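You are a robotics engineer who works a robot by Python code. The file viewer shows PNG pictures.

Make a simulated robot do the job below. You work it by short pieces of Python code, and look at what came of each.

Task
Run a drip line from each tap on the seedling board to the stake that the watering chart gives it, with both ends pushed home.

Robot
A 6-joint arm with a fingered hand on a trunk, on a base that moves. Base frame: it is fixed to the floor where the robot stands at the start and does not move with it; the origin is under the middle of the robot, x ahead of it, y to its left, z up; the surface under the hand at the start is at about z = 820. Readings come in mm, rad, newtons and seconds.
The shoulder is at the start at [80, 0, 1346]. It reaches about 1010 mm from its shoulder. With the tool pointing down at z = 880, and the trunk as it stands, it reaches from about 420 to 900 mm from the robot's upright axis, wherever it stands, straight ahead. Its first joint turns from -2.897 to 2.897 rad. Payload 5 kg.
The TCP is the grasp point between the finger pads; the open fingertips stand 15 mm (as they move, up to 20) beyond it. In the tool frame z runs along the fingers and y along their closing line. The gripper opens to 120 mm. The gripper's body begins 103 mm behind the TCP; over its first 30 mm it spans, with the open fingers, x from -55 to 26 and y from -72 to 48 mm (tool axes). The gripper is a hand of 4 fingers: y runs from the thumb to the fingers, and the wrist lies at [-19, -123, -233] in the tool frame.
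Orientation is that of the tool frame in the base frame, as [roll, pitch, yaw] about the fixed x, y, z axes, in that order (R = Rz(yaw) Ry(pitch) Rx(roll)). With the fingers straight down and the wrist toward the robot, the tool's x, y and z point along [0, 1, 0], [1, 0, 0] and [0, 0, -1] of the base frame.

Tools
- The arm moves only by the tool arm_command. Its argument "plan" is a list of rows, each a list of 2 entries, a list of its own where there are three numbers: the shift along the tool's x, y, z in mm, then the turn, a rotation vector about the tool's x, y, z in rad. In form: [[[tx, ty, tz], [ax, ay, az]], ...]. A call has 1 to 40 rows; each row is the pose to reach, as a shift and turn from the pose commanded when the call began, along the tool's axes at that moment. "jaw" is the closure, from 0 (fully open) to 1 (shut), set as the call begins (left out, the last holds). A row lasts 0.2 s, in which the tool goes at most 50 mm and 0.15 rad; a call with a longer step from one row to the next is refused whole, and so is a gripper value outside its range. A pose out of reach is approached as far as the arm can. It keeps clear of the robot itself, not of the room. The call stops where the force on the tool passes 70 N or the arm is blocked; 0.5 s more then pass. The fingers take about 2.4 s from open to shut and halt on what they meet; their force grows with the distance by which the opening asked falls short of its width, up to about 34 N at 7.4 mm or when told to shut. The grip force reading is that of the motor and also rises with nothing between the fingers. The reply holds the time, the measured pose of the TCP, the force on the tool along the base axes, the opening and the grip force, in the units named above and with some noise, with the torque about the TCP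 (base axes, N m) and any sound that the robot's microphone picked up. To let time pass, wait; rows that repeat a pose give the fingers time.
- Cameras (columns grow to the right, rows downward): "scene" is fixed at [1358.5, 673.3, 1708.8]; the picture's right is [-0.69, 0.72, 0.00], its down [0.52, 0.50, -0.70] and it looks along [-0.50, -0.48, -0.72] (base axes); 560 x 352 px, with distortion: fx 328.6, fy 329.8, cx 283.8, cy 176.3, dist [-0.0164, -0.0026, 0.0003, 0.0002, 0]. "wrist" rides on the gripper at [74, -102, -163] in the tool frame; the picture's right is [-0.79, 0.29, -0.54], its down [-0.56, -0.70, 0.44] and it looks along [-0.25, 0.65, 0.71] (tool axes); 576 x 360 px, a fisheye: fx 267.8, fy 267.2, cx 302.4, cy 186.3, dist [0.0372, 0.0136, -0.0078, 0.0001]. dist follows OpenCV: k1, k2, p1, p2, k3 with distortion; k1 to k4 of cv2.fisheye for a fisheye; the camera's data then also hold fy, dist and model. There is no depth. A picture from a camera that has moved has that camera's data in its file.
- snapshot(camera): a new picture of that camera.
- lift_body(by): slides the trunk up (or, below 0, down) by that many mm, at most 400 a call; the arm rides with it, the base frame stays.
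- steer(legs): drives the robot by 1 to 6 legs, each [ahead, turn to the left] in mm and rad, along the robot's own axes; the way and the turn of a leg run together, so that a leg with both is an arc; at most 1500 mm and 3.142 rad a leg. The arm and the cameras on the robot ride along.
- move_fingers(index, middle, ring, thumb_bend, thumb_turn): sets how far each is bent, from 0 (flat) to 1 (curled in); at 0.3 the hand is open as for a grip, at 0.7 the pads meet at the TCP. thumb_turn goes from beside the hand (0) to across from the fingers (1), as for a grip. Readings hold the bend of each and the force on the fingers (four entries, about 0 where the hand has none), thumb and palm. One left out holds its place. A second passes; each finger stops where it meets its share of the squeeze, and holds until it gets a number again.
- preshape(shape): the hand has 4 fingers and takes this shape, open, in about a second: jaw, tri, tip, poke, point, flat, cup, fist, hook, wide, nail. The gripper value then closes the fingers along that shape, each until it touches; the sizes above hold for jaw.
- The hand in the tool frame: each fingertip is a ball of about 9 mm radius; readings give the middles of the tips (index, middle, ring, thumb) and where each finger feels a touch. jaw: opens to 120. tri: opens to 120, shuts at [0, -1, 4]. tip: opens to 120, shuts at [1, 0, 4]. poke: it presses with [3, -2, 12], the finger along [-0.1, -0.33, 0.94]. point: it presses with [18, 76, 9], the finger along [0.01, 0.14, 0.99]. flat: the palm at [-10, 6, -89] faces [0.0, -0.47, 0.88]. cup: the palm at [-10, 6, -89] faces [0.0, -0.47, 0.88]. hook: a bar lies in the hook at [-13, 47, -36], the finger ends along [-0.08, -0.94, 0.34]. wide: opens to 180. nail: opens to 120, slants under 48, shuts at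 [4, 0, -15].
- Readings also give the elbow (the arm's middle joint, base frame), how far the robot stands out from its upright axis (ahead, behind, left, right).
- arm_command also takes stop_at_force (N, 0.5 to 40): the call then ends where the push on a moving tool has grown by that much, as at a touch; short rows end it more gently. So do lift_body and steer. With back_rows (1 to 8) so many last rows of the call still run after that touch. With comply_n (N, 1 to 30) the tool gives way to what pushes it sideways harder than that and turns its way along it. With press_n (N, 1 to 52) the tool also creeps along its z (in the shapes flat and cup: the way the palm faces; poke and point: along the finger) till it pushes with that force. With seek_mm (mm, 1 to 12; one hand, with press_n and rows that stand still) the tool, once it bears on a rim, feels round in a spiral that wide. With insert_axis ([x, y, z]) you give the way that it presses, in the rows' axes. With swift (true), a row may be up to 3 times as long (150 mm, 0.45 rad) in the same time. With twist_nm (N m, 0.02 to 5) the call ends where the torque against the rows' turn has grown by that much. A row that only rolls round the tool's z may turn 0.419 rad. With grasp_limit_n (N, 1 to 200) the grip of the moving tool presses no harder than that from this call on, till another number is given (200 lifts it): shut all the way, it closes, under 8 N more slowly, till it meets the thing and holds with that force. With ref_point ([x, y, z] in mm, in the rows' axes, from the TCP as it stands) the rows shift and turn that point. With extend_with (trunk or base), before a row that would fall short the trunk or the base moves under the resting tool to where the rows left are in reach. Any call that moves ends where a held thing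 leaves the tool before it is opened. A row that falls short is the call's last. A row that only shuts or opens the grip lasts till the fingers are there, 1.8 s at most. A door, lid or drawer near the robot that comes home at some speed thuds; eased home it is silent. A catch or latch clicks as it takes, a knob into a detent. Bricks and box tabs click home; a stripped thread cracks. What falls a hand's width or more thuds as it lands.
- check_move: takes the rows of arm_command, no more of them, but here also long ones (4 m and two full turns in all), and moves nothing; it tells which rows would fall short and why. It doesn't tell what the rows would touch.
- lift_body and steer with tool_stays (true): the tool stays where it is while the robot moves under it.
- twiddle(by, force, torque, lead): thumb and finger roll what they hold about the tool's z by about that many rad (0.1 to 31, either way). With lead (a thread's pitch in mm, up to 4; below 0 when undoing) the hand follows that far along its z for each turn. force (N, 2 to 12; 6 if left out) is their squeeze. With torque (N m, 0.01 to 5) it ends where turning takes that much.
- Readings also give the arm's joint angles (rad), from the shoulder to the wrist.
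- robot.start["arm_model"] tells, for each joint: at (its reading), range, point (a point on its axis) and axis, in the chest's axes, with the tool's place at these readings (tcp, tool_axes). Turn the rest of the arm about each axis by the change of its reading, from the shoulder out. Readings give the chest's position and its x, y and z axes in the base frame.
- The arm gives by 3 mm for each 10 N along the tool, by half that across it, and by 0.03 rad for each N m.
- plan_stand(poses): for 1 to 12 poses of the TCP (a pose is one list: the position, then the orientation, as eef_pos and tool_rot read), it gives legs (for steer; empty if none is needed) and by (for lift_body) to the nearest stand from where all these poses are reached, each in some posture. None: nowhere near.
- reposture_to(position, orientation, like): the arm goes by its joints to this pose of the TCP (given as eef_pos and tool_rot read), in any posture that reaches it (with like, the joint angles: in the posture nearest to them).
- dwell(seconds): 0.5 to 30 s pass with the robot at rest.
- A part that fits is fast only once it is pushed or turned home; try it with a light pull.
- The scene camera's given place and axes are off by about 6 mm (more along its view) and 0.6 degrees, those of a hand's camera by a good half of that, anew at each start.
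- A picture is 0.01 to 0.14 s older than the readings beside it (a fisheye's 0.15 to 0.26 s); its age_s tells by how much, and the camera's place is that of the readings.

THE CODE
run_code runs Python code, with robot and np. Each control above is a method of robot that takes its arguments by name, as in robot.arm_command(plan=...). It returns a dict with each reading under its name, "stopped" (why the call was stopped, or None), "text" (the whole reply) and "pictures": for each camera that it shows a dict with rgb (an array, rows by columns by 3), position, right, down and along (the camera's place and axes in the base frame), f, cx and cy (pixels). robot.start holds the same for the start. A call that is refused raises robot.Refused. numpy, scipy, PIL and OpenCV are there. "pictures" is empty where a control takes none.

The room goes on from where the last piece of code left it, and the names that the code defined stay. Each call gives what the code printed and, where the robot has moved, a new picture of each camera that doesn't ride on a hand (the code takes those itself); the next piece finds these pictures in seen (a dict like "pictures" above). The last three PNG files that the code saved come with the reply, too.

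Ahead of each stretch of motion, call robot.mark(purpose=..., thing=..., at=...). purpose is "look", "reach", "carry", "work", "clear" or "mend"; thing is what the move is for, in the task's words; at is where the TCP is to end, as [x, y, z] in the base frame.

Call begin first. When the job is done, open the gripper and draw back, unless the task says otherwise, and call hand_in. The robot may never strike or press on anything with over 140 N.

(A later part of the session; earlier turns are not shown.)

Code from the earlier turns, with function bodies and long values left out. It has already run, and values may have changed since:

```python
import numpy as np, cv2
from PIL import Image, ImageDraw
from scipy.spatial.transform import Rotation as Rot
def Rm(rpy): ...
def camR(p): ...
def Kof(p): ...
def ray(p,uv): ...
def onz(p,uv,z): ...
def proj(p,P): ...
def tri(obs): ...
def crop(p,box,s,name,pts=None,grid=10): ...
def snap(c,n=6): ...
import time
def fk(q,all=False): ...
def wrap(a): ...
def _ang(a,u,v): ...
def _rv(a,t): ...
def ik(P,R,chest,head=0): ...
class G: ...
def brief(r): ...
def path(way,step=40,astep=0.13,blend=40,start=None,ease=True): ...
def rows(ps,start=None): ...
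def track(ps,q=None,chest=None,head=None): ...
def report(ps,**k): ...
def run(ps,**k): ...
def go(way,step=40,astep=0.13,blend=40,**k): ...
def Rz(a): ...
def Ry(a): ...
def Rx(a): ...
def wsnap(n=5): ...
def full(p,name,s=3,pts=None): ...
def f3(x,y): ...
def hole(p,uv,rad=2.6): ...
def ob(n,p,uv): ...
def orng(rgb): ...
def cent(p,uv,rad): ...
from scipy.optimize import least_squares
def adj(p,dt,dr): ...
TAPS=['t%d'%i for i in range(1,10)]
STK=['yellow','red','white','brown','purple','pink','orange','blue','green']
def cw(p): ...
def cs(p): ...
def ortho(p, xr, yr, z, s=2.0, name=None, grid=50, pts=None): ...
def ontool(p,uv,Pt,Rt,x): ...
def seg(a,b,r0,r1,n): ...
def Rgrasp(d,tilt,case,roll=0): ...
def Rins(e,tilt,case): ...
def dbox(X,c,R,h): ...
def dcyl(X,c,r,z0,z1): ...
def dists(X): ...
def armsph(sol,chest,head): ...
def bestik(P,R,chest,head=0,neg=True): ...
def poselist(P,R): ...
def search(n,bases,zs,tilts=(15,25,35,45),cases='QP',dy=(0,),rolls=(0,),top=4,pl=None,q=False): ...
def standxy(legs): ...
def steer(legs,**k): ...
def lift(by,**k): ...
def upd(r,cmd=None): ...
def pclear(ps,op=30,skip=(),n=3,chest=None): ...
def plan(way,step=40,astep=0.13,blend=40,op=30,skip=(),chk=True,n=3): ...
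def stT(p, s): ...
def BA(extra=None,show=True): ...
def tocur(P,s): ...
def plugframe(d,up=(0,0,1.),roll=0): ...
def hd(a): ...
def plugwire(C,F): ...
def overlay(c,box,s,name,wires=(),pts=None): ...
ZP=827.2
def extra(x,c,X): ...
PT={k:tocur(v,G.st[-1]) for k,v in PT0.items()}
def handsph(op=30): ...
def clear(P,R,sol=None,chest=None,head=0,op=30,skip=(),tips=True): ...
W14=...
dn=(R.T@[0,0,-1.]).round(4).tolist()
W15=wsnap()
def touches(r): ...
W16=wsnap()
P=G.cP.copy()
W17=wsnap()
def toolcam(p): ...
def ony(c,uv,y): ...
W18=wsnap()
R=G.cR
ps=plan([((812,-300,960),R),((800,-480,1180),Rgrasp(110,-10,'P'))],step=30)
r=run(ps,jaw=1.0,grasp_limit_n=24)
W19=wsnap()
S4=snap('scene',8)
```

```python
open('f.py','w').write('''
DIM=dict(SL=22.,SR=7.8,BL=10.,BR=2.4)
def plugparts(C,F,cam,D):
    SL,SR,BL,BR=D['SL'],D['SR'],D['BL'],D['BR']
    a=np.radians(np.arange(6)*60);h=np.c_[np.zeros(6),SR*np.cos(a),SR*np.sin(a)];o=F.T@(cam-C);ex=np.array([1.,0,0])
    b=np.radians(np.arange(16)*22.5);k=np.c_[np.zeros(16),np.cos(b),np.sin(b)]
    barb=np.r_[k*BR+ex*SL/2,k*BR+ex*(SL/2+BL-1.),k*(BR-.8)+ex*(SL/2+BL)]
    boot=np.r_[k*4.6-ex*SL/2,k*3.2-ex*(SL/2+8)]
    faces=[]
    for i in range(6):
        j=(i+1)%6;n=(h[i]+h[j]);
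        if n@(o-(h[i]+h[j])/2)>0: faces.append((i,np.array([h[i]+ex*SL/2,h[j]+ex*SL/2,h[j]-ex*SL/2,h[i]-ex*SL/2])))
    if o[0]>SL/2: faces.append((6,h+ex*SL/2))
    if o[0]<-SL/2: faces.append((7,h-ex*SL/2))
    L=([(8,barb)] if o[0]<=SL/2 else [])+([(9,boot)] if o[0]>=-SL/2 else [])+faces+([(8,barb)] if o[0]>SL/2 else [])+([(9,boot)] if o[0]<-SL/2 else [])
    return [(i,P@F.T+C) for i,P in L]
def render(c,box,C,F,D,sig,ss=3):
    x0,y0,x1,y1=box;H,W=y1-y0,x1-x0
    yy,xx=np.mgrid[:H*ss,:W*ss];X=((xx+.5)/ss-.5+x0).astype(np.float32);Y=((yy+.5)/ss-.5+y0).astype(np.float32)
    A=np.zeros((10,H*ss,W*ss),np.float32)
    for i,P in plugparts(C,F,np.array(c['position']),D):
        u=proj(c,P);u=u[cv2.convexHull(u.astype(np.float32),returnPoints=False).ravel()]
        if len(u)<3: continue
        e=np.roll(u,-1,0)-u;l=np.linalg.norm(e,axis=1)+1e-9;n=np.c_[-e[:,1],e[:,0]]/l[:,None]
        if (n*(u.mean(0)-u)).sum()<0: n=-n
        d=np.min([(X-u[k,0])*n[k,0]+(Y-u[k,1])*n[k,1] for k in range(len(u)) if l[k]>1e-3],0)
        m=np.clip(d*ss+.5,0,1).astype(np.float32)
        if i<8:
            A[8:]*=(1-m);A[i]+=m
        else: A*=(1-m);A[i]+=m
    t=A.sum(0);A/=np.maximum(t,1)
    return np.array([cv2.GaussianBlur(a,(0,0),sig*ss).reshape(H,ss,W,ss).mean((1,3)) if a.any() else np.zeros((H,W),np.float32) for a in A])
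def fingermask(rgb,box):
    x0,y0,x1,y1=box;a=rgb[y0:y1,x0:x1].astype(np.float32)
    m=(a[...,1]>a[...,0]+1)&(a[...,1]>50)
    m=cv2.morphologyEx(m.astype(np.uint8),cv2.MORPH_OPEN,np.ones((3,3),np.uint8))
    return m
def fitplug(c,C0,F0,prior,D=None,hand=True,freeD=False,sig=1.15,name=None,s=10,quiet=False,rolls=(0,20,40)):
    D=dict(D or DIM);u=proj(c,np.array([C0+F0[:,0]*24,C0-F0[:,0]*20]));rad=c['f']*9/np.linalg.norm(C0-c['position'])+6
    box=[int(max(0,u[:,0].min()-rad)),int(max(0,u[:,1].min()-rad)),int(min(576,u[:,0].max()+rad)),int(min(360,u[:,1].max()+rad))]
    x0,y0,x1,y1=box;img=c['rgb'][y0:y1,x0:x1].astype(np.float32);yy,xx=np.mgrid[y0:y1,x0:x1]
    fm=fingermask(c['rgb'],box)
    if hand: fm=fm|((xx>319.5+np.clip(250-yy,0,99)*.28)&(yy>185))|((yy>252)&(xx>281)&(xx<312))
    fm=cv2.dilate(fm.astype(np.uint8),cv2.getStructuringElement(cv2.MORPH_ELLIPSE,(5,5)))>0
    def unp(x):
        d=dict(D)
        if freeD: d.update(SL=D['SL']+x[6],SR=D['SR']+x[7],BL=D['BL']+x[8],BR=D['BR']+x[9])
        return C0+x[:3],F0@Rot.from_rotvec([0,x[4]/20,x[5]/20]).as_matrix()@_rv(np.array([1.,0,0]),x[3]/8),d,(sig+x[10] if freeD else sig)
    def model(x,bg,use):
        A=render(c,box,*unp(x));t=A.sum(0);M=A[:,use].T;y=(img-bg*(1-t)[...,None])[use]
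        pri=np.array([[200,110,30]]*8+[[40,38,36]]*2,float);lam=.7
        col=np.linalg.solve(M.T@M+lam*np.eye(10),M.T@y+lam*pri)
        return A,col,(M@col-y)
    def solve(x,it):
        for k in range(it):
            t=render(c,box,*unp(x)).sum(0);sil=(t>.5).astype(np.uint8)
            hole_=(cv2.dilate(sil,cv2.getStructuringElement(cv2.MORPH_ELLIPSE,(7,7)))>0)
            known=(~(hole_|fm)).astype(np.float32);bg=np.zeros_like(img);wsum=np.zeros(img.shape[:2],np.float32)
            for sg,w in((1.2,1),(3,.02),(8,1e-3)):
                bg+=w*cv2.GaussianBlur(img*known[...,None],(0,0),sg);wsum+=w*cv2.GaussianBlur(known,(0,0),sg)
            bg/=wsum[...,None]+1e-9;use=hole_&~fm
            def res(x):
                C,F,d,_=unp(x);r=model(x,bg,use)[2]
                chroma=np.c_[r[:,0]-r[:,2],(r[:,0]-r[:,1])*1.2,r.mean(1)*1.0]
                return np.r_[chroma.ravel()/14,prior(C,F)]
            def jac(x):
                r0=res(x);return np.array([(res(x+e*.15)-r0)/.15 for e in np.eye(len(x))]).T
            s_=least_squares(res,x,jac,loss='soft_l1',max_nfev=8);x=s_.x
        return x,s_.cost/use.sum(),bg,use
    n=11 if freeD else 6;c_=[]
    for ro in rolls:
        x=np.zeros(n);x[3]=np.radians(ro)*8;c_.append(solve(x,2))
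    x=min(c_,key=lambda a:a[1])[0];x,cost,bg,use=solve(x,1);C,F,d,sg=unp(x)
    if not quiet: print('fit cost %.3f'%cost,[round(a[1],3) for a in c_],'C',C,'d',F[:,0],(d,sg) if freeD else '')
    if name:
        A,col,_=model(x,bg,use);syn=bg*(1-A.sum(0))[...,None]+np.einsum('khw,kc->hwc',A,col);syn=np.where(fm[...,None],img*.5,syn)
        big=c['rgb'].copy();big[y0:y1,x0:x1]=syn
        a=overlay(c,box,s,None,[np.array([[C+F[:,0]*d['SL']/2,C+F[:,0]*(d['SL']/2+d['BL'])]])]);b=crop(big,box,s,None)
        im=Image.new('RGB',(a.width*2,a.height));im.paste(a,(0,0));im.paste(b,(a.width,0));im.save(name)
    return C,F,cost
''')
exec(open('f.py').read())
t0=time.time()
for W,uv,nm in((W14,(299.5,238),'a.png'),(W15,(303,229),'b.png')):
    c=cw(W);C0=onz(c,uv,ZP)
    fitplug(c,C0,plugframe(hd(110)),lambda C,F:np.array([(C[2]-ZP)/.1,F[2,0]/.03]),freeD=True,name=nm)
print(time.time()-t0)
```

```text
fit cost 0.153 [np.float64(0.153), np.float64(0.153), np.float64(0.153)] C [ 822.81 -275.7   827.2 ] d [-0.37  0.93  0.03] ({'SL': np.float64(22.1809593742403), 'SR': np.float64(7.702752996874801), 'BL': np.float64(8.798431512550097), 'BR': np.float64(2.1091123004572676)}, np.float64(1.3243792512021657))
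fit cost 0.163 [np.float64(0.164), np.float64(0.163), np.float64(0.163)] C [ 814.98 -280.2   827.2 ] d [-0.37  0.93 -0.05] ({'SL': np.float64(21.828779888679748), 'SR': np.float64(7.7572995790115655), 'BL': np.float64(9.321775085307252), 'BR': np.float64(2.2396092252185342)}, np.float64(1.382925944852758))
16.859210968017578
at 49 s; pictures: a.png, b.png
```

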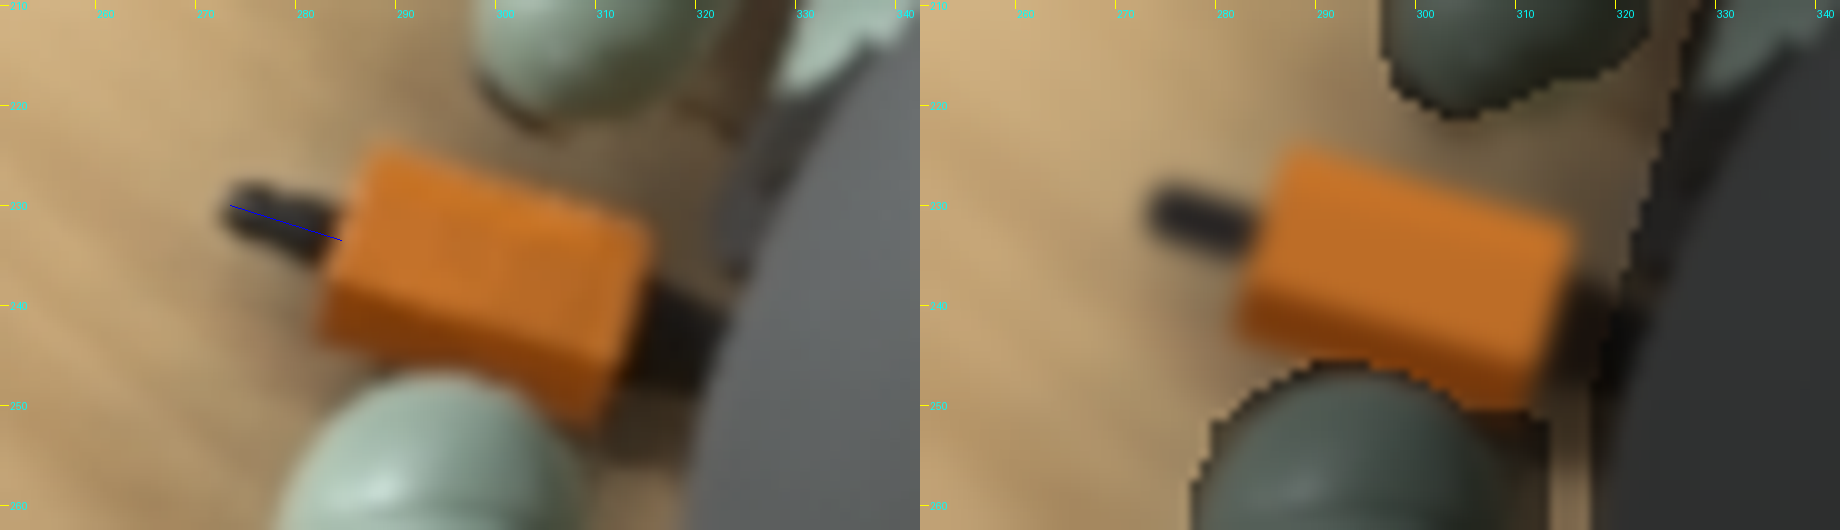

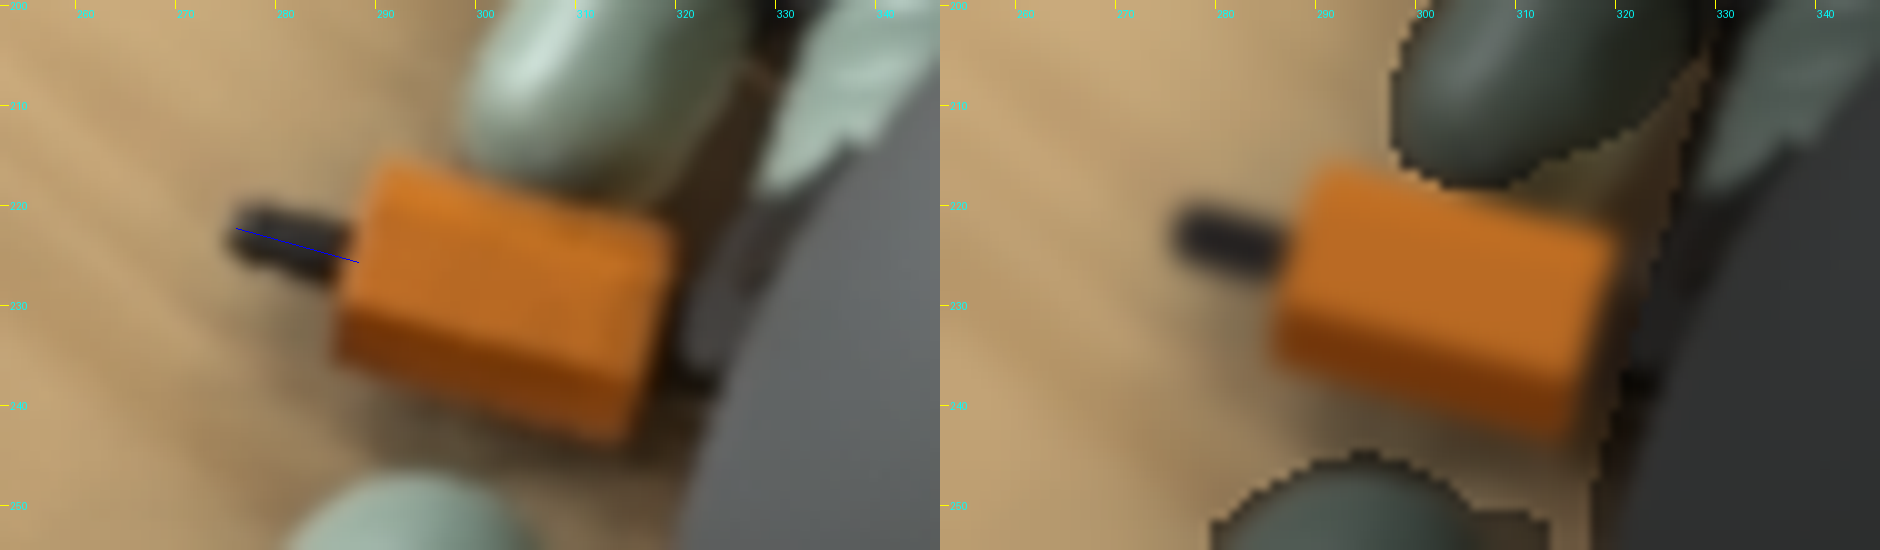

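```python
DIM.update(SL=22,SR=7.7,BL=9.5,BR=2.3)
def dtool(t,case='P',yaw=0):
    t=np.radians(t);return np.array([np.cos(t)*(1 if case=='P' else -1),yaw,np.sin(t)])
def inhand(W,t=25,case='P',name='a.png',yc=-2.4,C0=None,ys=.15):
    c=toolcam(W);C0=np.array([5,yc,-12.]) if C0 is None else C0;d0=dtool(t,case)
    C,F,cost=fitplug(c,C0,plugframe(d0,up=(0,1,0)),lambda C,F:np.array([(C[1]-yc)/.7,F[1,0]/ys]),name=name,quiet=True,sig=1.2,rolls=(0,30))
    d=F[:,0];tip=C+d*(11+9.5)
    print('cost %.3f'%cost,'C',C,'tilt %.1f yaw %.1f'%(np.degrees(np.arctan2(d[2],abs(d[0]))),np.degrees(np.arcsin(d[1]))),'tip',tip,'roll %.0f'%(np.degrees(np.arctan2(F[1,2],F[1,1]))%60))
    return C,d,tip
inhand(W16,name='a.png');inhand(W17,name='b.png');inhand(W18,name=None);h=inhand(W19,name='c.png')
c=cs(S4);c['position']=tocur(c['position'],G.st[-1])
print(proj(c,[W19['P']+W19['R']@h[0],W19['P']+W19['R']@h[2]]))
```

```text
cost 0.414 C [  4.06   0.45 -12.48] tilt 29.5 yaw -6.6 tip [21.79 -1.89 -2.45] roll 22
cost 0.546 C [  3.54  -1.45 -10.06] tilt 27.4 yaw 1.9 tip [21.74 -0.77 -0.64] roll 8
cost 0.601 C [ 3.46 -1.13 -9.25] tilt 26.6 yaw 5.3 tip [21.7   0.77 -0.1 ] roll 5
cost 0.574 C [ 1.59 -0.31 -7.11] tilt 14.5 yaw 1.8 tip [21.43  0.32 -1.97] roll 23
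[[162.18  45.9 ]
 [166.71  49.01]]
at 49 s; pictures: a.png, b.png, c.png
```

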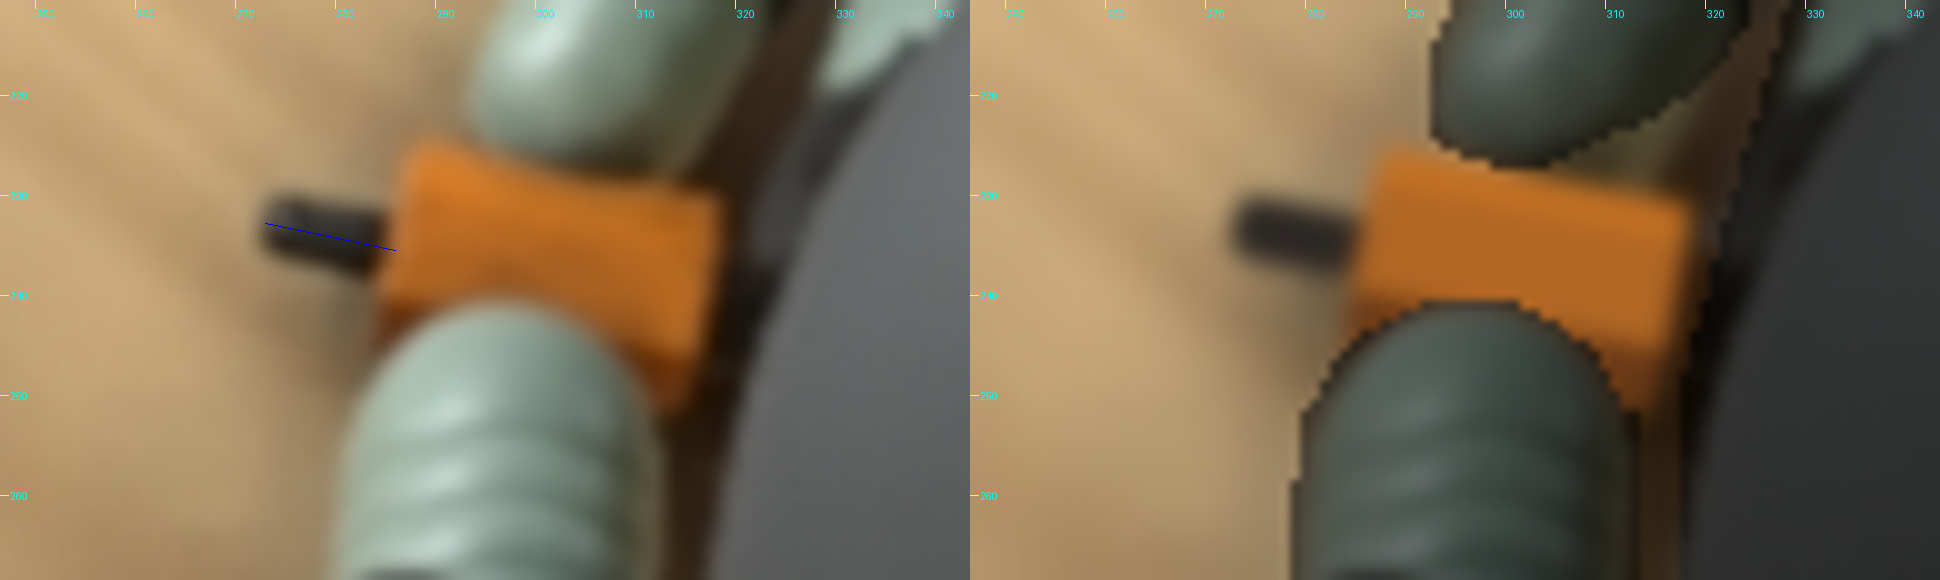

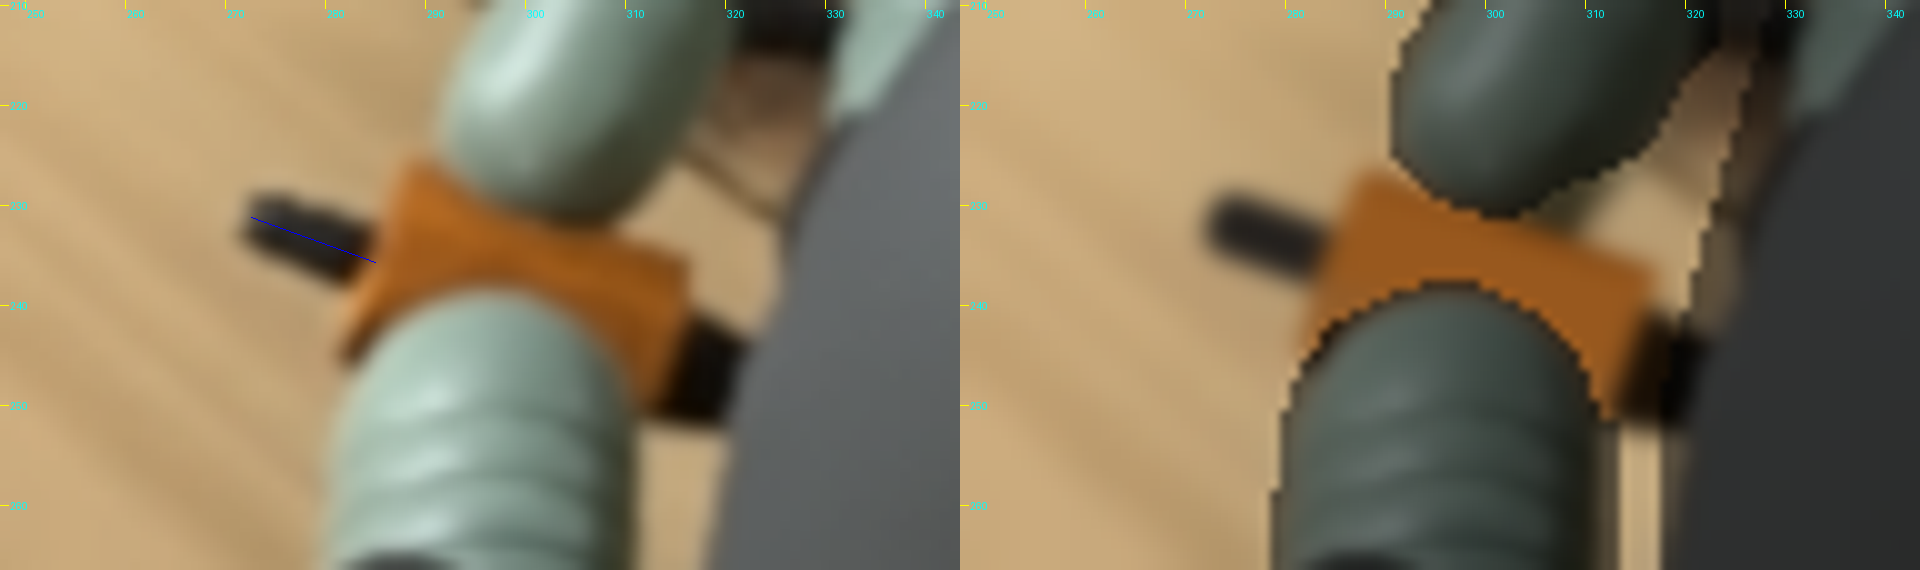

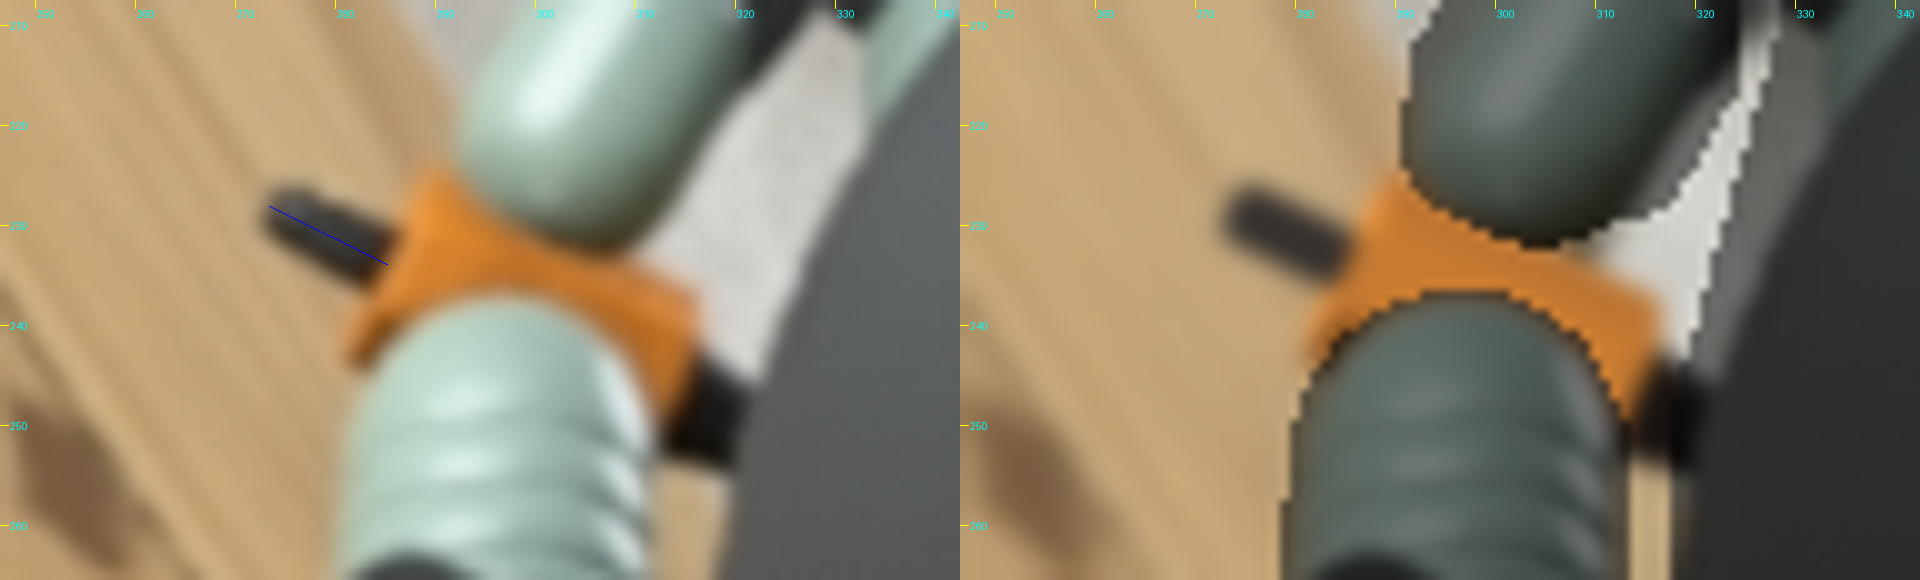

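```python
_d0=dists
def dists(X):
    D=_d0(X)
    D['labels']=np.min([dbox(X,PT[n]+[-26,0,-47],np.eye(3),np.array([7,28,9.])) for n in STK],0)
    return D
def Rup(d,e):
    """tool orientation that stands the held plug (tool direction d) upright, fingers heading e"""
    d=np.array(d,float)/np.linalg.norm(d);a=np.array([0,0,1.])-d*d[2];a/=np.linalg.norm(a)
    A=np.array([d,a,np.cross(d,a)]).T;dn=np.array([0,0,-1.]);B=np.array([dn,hd(e),np.cross(dn,hd(e))]).T
    return B@A.T
def inscheck(n,d,tip,es,zs=None):
    for e in es:
        R=Rup(d,e);P=PT[n]-[0,0,9.5]-R@tip
        for z in zs or [G.chest[2]]:
            ch=np.array([G.chest[0],G.chest[1],z]);s=bestik(P,R,ch,G.head)
            print(e,z,None if s is None else (s[0].round(2).tolist(),round(s[1],2),s[2].round().tolist()),clear(P,R,s,ch,G.head,op=14,skip=(n,),tips=False)[:3])
inscheck('t7',dtool(18),np.array([22.5,-1,-3]),(0,-20,-45,-60),[1306,1450])
```

```text
0 1306 ([1.05, -0.02, 0.0, 1.95, 1.38, -1.78, -2.62], np.float64(0.23), [153.0, -190.0, 898.0]) [(5.6, 't6', 'hand'), (6.0, 't8', 'hand'), (21.2, 'board', 'hand')]
0 1450 ([1.05, -0.03, 0.0, 1.54, 1.31, -1.69, -3.04], np.float64(-0.04), [150.0, -186.0, 1042.0]) [(5.6, 't6', 'hand'), (6.0, 't8', 'hand'), (21.2, 'board', 'hand')]
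-20 1306 ([1.0, -0.22, 0.0, 2.14, 1.24, -1.42, -2.53], np.float64(0.42), [109.0, -121.0, 900.0]) [(3.9, 't6', 'hand'), (13.8, 't8', 'hand'), (20.0, 't5', 'hand')]
-20 1450 ([1.0, -0.23, 0.0, 1.73, 1.33, -1.3, -2.95], np.float64(0.05), [106.0, -118.0, 1045.0]) [(3.9, 't6', 'hand'), (13.8, 't8', 'hand'), (20.0, 't5', 'hand')]
-45 1306 ([0.71, -0.42, 0.0, 2.29, 0.84, -0.79, -2.2], np.float64(0.28), [37.0, -81.0, 918.0]) [(6.4, 't6', 'hand'), (10.8, 'labels', 'hand'), (15.1, 't5', 'hand')]
-45 1450 ([0.71, -0.41, 0.0, 1.86, 1.3, -0.58, -2.78], np.float64(0.22), [39.0, -82.0, 1061.0]) [(6.4, 't6', 'hand'), (10.8, 'labels', 'hand'), (15.1, 't5', 'hand')]
-60 1306 ([0.4, -0.44, 0.0, 2.31, 0.01, -0.54, -1.39], np.float64(0.26), [7.0, -111.0, 922.0]) [(-1.9, 'labels', 'hand'), (7.2, 'pots', 'hand'), (12.9, 't6', 'hand')]
-60 1450 ([0.4, -0.43, 0.0, 1.87, 0.05, -0.12, -1.43], np.float64(0.69), [11.0, -112.0, 1064.0]) [(-1.9, 'labels', 'hand'), (7.2, 'pots', 'hand'), (12.9, 't6', 'hand')]
at 49 s; pictures: none, as the robot has not moved
```

```python
def chk(P,R):
    t=robot.check_move(plan=rows([(np.array(P,float),R)]))['text'].split('\n')[0];return t
d=dtool(18);tip=np.array([22.5,-1,-3])
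for e in(0,-10,-20,-30,-45):
    R=Rup(d,e);P=PT['t7']-[0,0,9.5]-R@tip
    way=[((650,-680,1230),Rgrasp(100,-35,'P')),((540,-740,1230),Rup(d,-10)@Ry(0)),(P+[0,0,60],R),(P,R)]
    ps=path(way,step=50,astep=.15);print(e,len(ps));report(ps);print(robot.check_move(plan=rows(ps[:40]))['text'].split('\n')[0])
```

```text
0 26
rows 26 margin 0.09 maxdq 0.18 elbow zmin 899 qend [ 1.05 -0.02  0.    1.95  1.38 -1.78 -2.63]
every row is in reach
-10 26
rows 26 margin 0.10 maxdq 0.18 elbow zmin 897 qend [ 1.04 -0.12  0.    2.05  1.32 -1.61 -2.58]
every row is in reach
-20 26
rows 26 margin 0.10 maxdq 0.19 elbow zmin 898 qend [ 1.   -0.22  0.    2.14  1.24 -1.42 -2.54]
every row is in reach
-30 26
rows 26 margin 0.10 maxdq 0.21 elbow zmin 898 qend [ 0.92 -0.31  0.    2.22  1.14 -1.19 -2.46]
every row is in reach
-45 26
rows 26 margin 0.10 maxdq 0.23 elbow zmin 899 qend [ 0.71 -0.42  0.    2.29  0.84 -0.79 -2.2 ]
would fall short: row 25, 26 (row 25: the arm would meet the robot's body; short by 42.0 mm and 0.017 rad; the last pose is in reach with the trunk moved by 200.0 mm; with extend_with the robot looks for a place from which the rows are in reach)
at 49 s; pictures: scene
```

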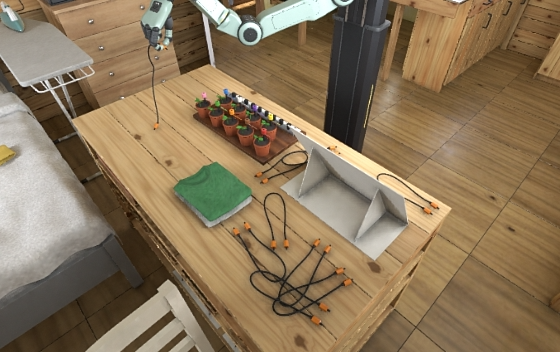

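```python
robot.mark(purpose='carry',thing='drip line D, first end to tap 7',at=[520,-690,1160])
ps=plan([((735,-630,1185),Rgrasp(110,-40,'P')),((510,-690,1160),Rup(d,-60))],step=35,astep=.12,op=14)
r=run(ps);print(r['fingertips'])
W20=wsnap();full(W20,'w.png',2);h=inhand(W20,15,name='b.png')
S4=snap('scene',8);crop(S4,(140,0,320,150),6,'a.png')
```

```text
rows 13 margin 0.15 maxdq 0.11 elbow zmin 971 qend [ 1.21  0.52  0.    2.12  0.79 -1.47 -1.74]
  clear [(99.0, 'table', 'hand', 0), (189.1, 'board', 'arm', 8), (189.2, 't8', 'arm', 7)]
t 52.1 stop None P [509.3, -689.2, 1160.3] F [0.1, -0.3, -0.6] T [-0.02, -0.01, 0.06] w 3.9 gf 10.7 ff [16.1, 0.0, 0.1, 0.0, 14.9, 0.0] q [1.211, 0.515, 0.0, 2.128, 0.789, -1.471, -1.737]
    ['touch: [[6.2, 4.8, -7.5], -, -, [6.9, -8.8, -9.3]]', "joints allow a turn about the tool's z of: [1.396, -0.873]"]
[[6.8, 10.1, -14.3], [-11.1, -2.3, -69.2], [-33.2, -4.0, -77.8], [4.2, -15.2, -16.0]]
cost 0.820 C [0.23 4.3  0.07] tilt 15.4 yaw 4.1 tip [19.95  5.77  5.48] roll 38
at 53 s; pictures: scene, w.png, b.png, a.png
```

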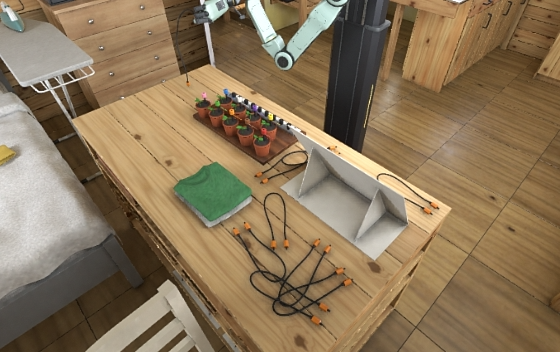

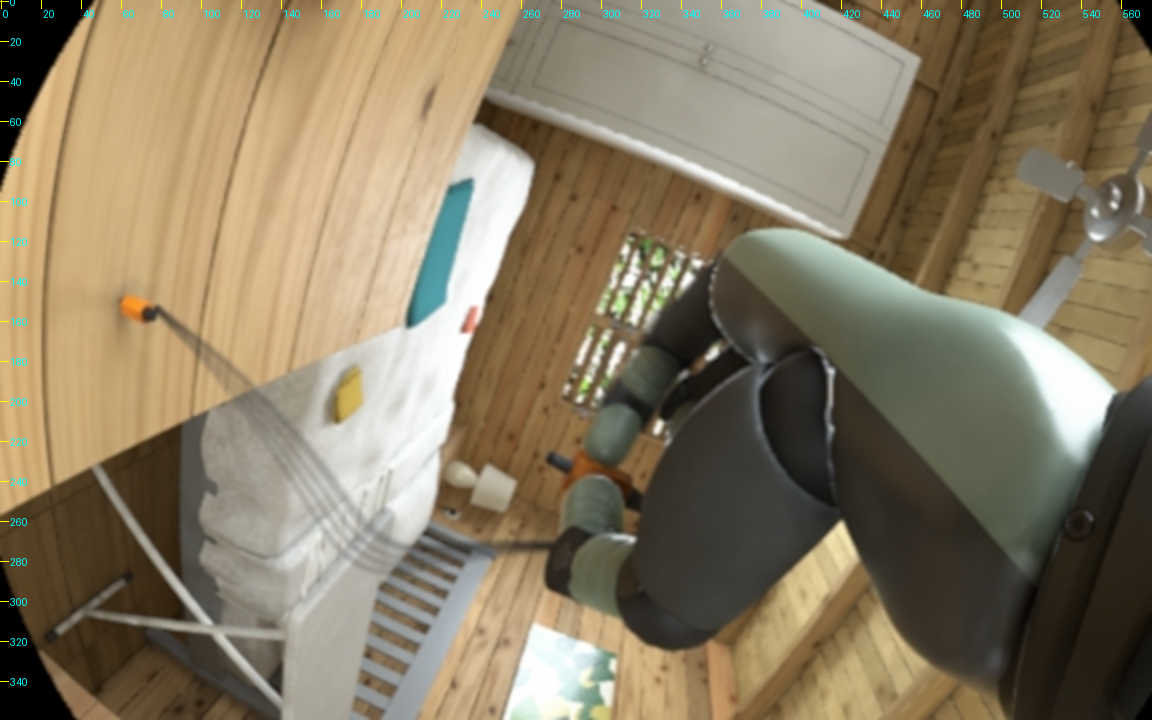

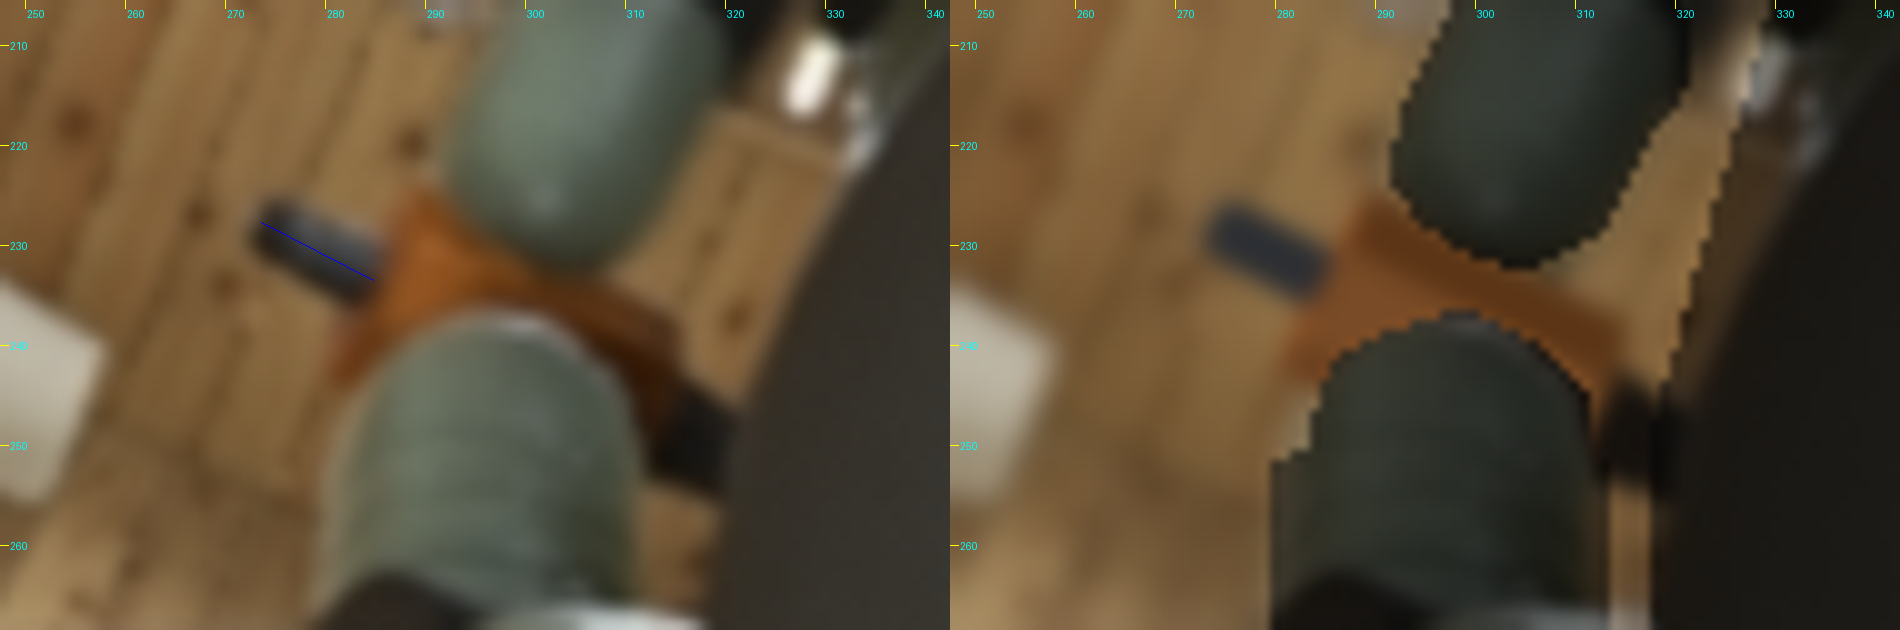

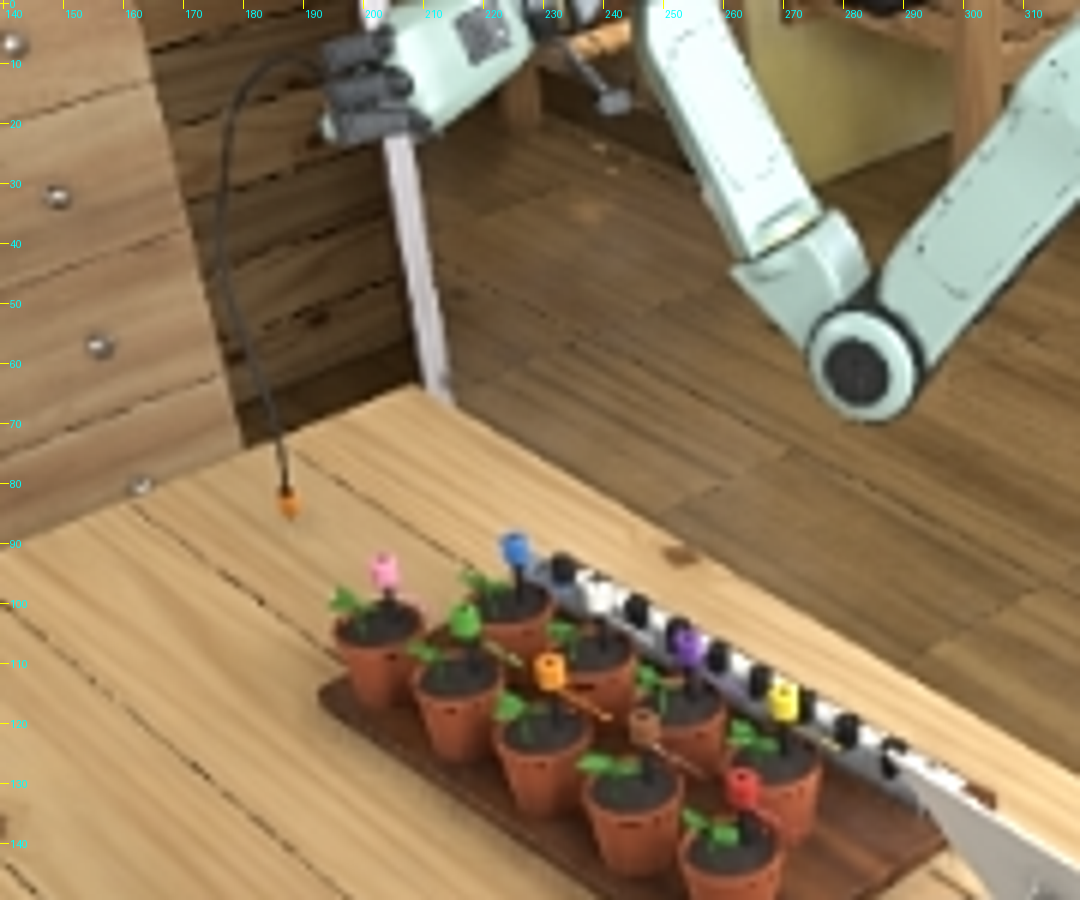

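```python
def inhand(W,t=25,case='P',name='a.png',yc=-2.1,C0=None,ys=.12):
    c=toolcam(W);C0=np.array([4,yc,-10.]) if C0 is None else C0;d0=dtool(t,case)
    C,F,cost=fitplug(c,C0,plugframe(d0,up=(0,1,0)),lambda C,F:np.array([(C[1]-yc)/.1,F[1,0]/ys]),name=name,quiet=True,sig=1.2,rolls=(0,30),s=7)
    d=F[:,0];tip=C+d*(11+9.5)
    print('cost %.3f'%cost,'C',C,'tilt %.1f yaw %.1f'%(np.degrees(np.arctan2(d[2],abs(d[0]))),np.degrees(np.arcsin(d[1]))),'tip',tip,'roll %.0f'%(np.degrees(np.arctan2(F[1,2],F[1,1]))%60))
    return C,d,tip
def csc(p):
    c=cs(p);s=G.st[-1];R=_rv(np.array([0,0,1.]),s[2]/1e3);c['position']=tocur(c['position'],s)
    for k in('right','down','along'): c[k]=R.T@c[k]
    return c
print(onz(csc(S4),(188,85.5),822))
h1=inhand(W19,15,name=None);h2=inhand(W20,15,name=None)
d=(h1[1]+h2[1])/2;tip=(h1[2]+h2[2])/2
R=Rup(d,-27);P=PT['t7']+[0,0,25]-R@tip
robot.mark(purpose='carry',thing='drip line D, first end to tap 7',at=P.round().tolist())
ps=plan([((455,-540,1140),Rup(d,-50)),((480,-400,1020),Rup(d,-38)),(P+[0,0,25],R),(P,R)],step=30,astep=.1,op=14)
if ps:
    r=run(ps);print(r['fingertips'],G.P-G.cP)
    W21=wsnap();full(W21,'w.png',2)
    S4=snap('scene',8);crop(S4,(160,30,320,150),7,'a.png')
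```

```text
[ 584.45 -749.92  822.  ]
cost 0.590 C [ 1.96 -0.85 -7.95] tilt 14.9 yaw 2.0 tip [21.75 -0.13 -2.68] roll 24
cost 0.863 C [ 2.02  1.41 -4.59] tilt 16.2 yaw 4.7 tip [21.64  3.07  1.1 ] roll 39
rows 17 margin -0.00 maxdq 0.08 elbow zmin 898 qend [ 0.96 -0.27  0.    2.29  1.15 -1.31 -2.47]
would fall short: row 10 (row 10: joint 3 at its end (1 is at the shoulder); short by 11.0 mm and 0.0 rad; another posture of the arm reaches the last pose; with extend_with the robot looks for a place from which the rows are in reach)
at 53 s; pictures: scene
```

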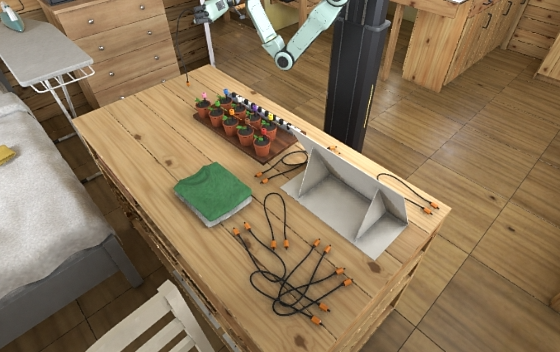

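```python
src=open('f.py').read().replace("return np.r_[chroma.ravel()/14,prior(C,F)]","z=chroma.ravel()/14;return np.r_[np.sign(z)*np.sqrt(2*(np.sqrt(1+z*z)-1))*.5,prior(C,F)]").replace("least_squares(res,x,jac,loss='soft_l1',max_nfev=8)","least_squares(res,x,jac,max_nfev=8)").replace("SL=22.,SR=7.8,BL=10.,BR=2.4","SL=22.,SR=7.7,BL=9.5,BR=2.3")
open('f.py','w').write(src);exec(src)
h1=inhand(W19,15,name=None);h2=inhand(W20,15,name=None)
d=(h1[1]+h2[1])/2;tip=(h1[2]+h2[2])/2
R=Rup(d,-27);P=PT['t7']+[0,0,25]-R@tip
robot.mark(purpose='carry',thing='drip line D, first end to tap 7',at=P.round().tolist())
ps=plan([((470,-560,1135),Rup(d,-42)),((495,-420,1010),Rup(d,-30)),(P+[0,0,25],R),(P,R)],step=30,astep=.1,op=14)
if ps:
    r=run(ps);print(r['fingertips'],G.P-G.cP)
    W21=wsnap();full(W21,'w.png',2)
    S4=snap('scene',8);crop(S4,(160,30,320,150),7,'a.png')
```

```text
cost 0.151 C [ 2.77 -1.98 -9.71] tilt 15.2 yaw 2.2 tip [22.53 -1.2  -4.34] roll 23
cost 0.225 C [ 4.15 -2.   -9.96] tilt 16.7 yaw 5.2 tip [23.71 -0.16 -4.1 ] roll 39
rows 16 margin 0.15 maxdq 0.08 elbow zmin 898 qend [ 0.94 -0.26  0.    2.29  1.13 -1.31 -2.45]
  clear [(27.1, 'labels', 'hand', 15), (36.2, 't6', 'hand', 15), (37.8, 't7', 'hand', 15)]
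t 57.0 stop None P [537.1, -353.4, 923.3] F [-0.6, -0.8, -0.4] T [0.03, 0.01, -0.01] w 3.3 gf 10.4 ff [15.5, 0.1, 0.0, 0.0, 16.3, 0.0] q [0.934, -0.269, 0.0, 2.286, 1.119, -1.292, -2.454]
    ['touch: [[3.4, 3.8, -8.4], -, -, [0.3, -8.7, -8.7]]', "joints allow a turn about the tool's z of: [0.698, -1.396]"]
[[4.3, 11.2, -14.1], [-11.1, -2.3, -69.2], [-33.2, -4.0, -77.8], [4.3, -15.9, -16.2]] [-0.42  3.26 -3.46]
at 57 s; pictures: scene, w.png, a.png
```

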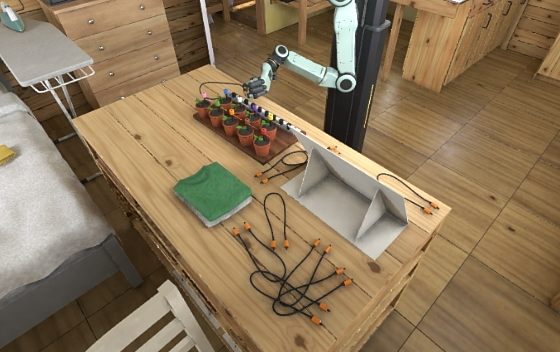

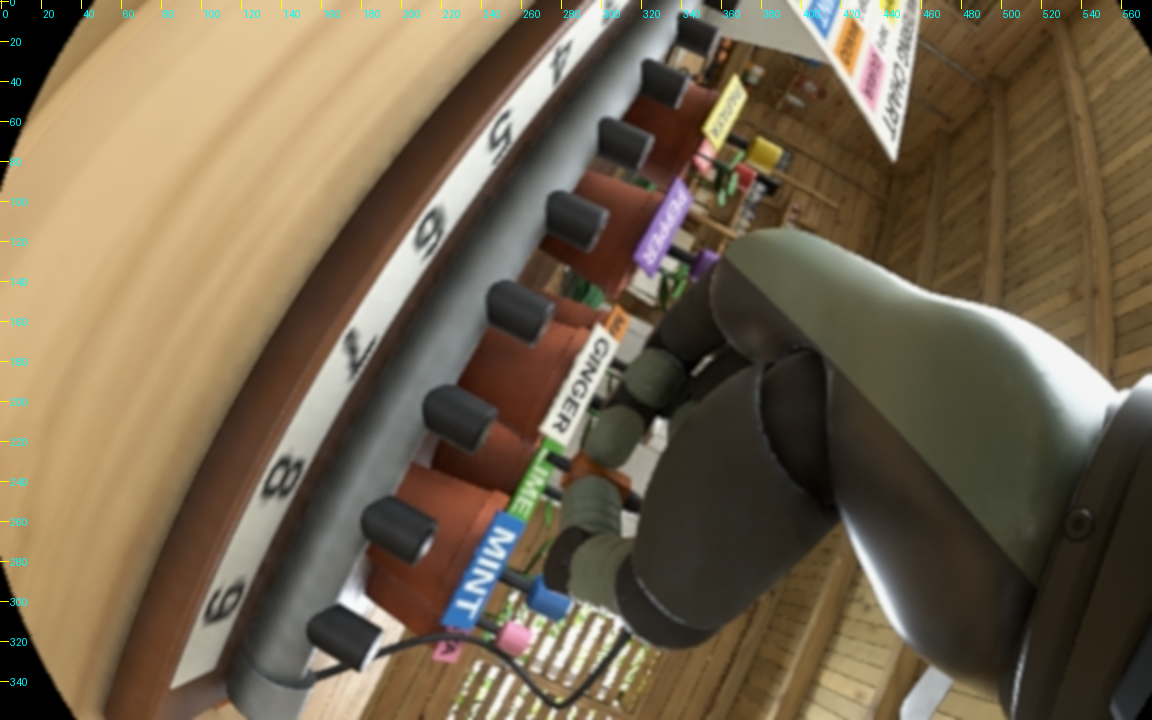

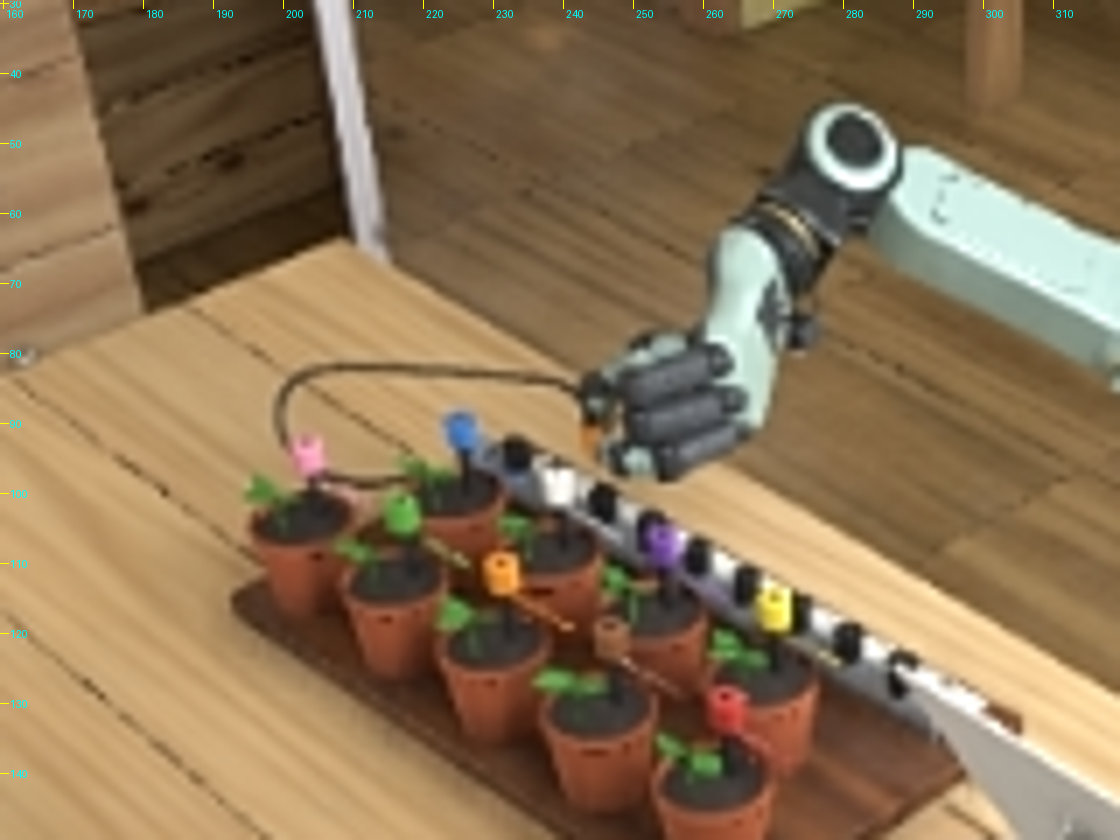

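```python
def ring(P,r,n=16):
    a=np.linspace(0,2*np.pi,n+1);X=np.array(P)+np.c_[r*np.cos(a),r*np.sin(a),0*a];return np.stack([X[:-1],X[1:]],1)
def bright(c,g=1.6):
    q=dict(c);q['rgb']=255*(np.clip(c['rgb'],0,255)/255)**(1/g);return q
c=cw(W21)
overlay(bright(c),(140,80,340,350),5,'a.png',[ring(PT[n],8) for n in TAPS[4:]]+[ring(PT[n],9) for n in('blue','pink')],proj(c,[PT[n] for n in TAPS[4:]]+[G.P+G.R@tip]))
h=inhand(W21,15,name='b.png')
print(Rot.from_matrix(G.R@G.cR.T).as_rotvec()*1e3)
```

```text
cost 0.162 C [ 2.83 -2.06 -5.92] tilt 5.2 yaw 0.2 tip [23.25 -1.98 -4.06] roll 49
[-4.68  1.32 -5.57]
at 57 s; pictures: a.png, b.png
```

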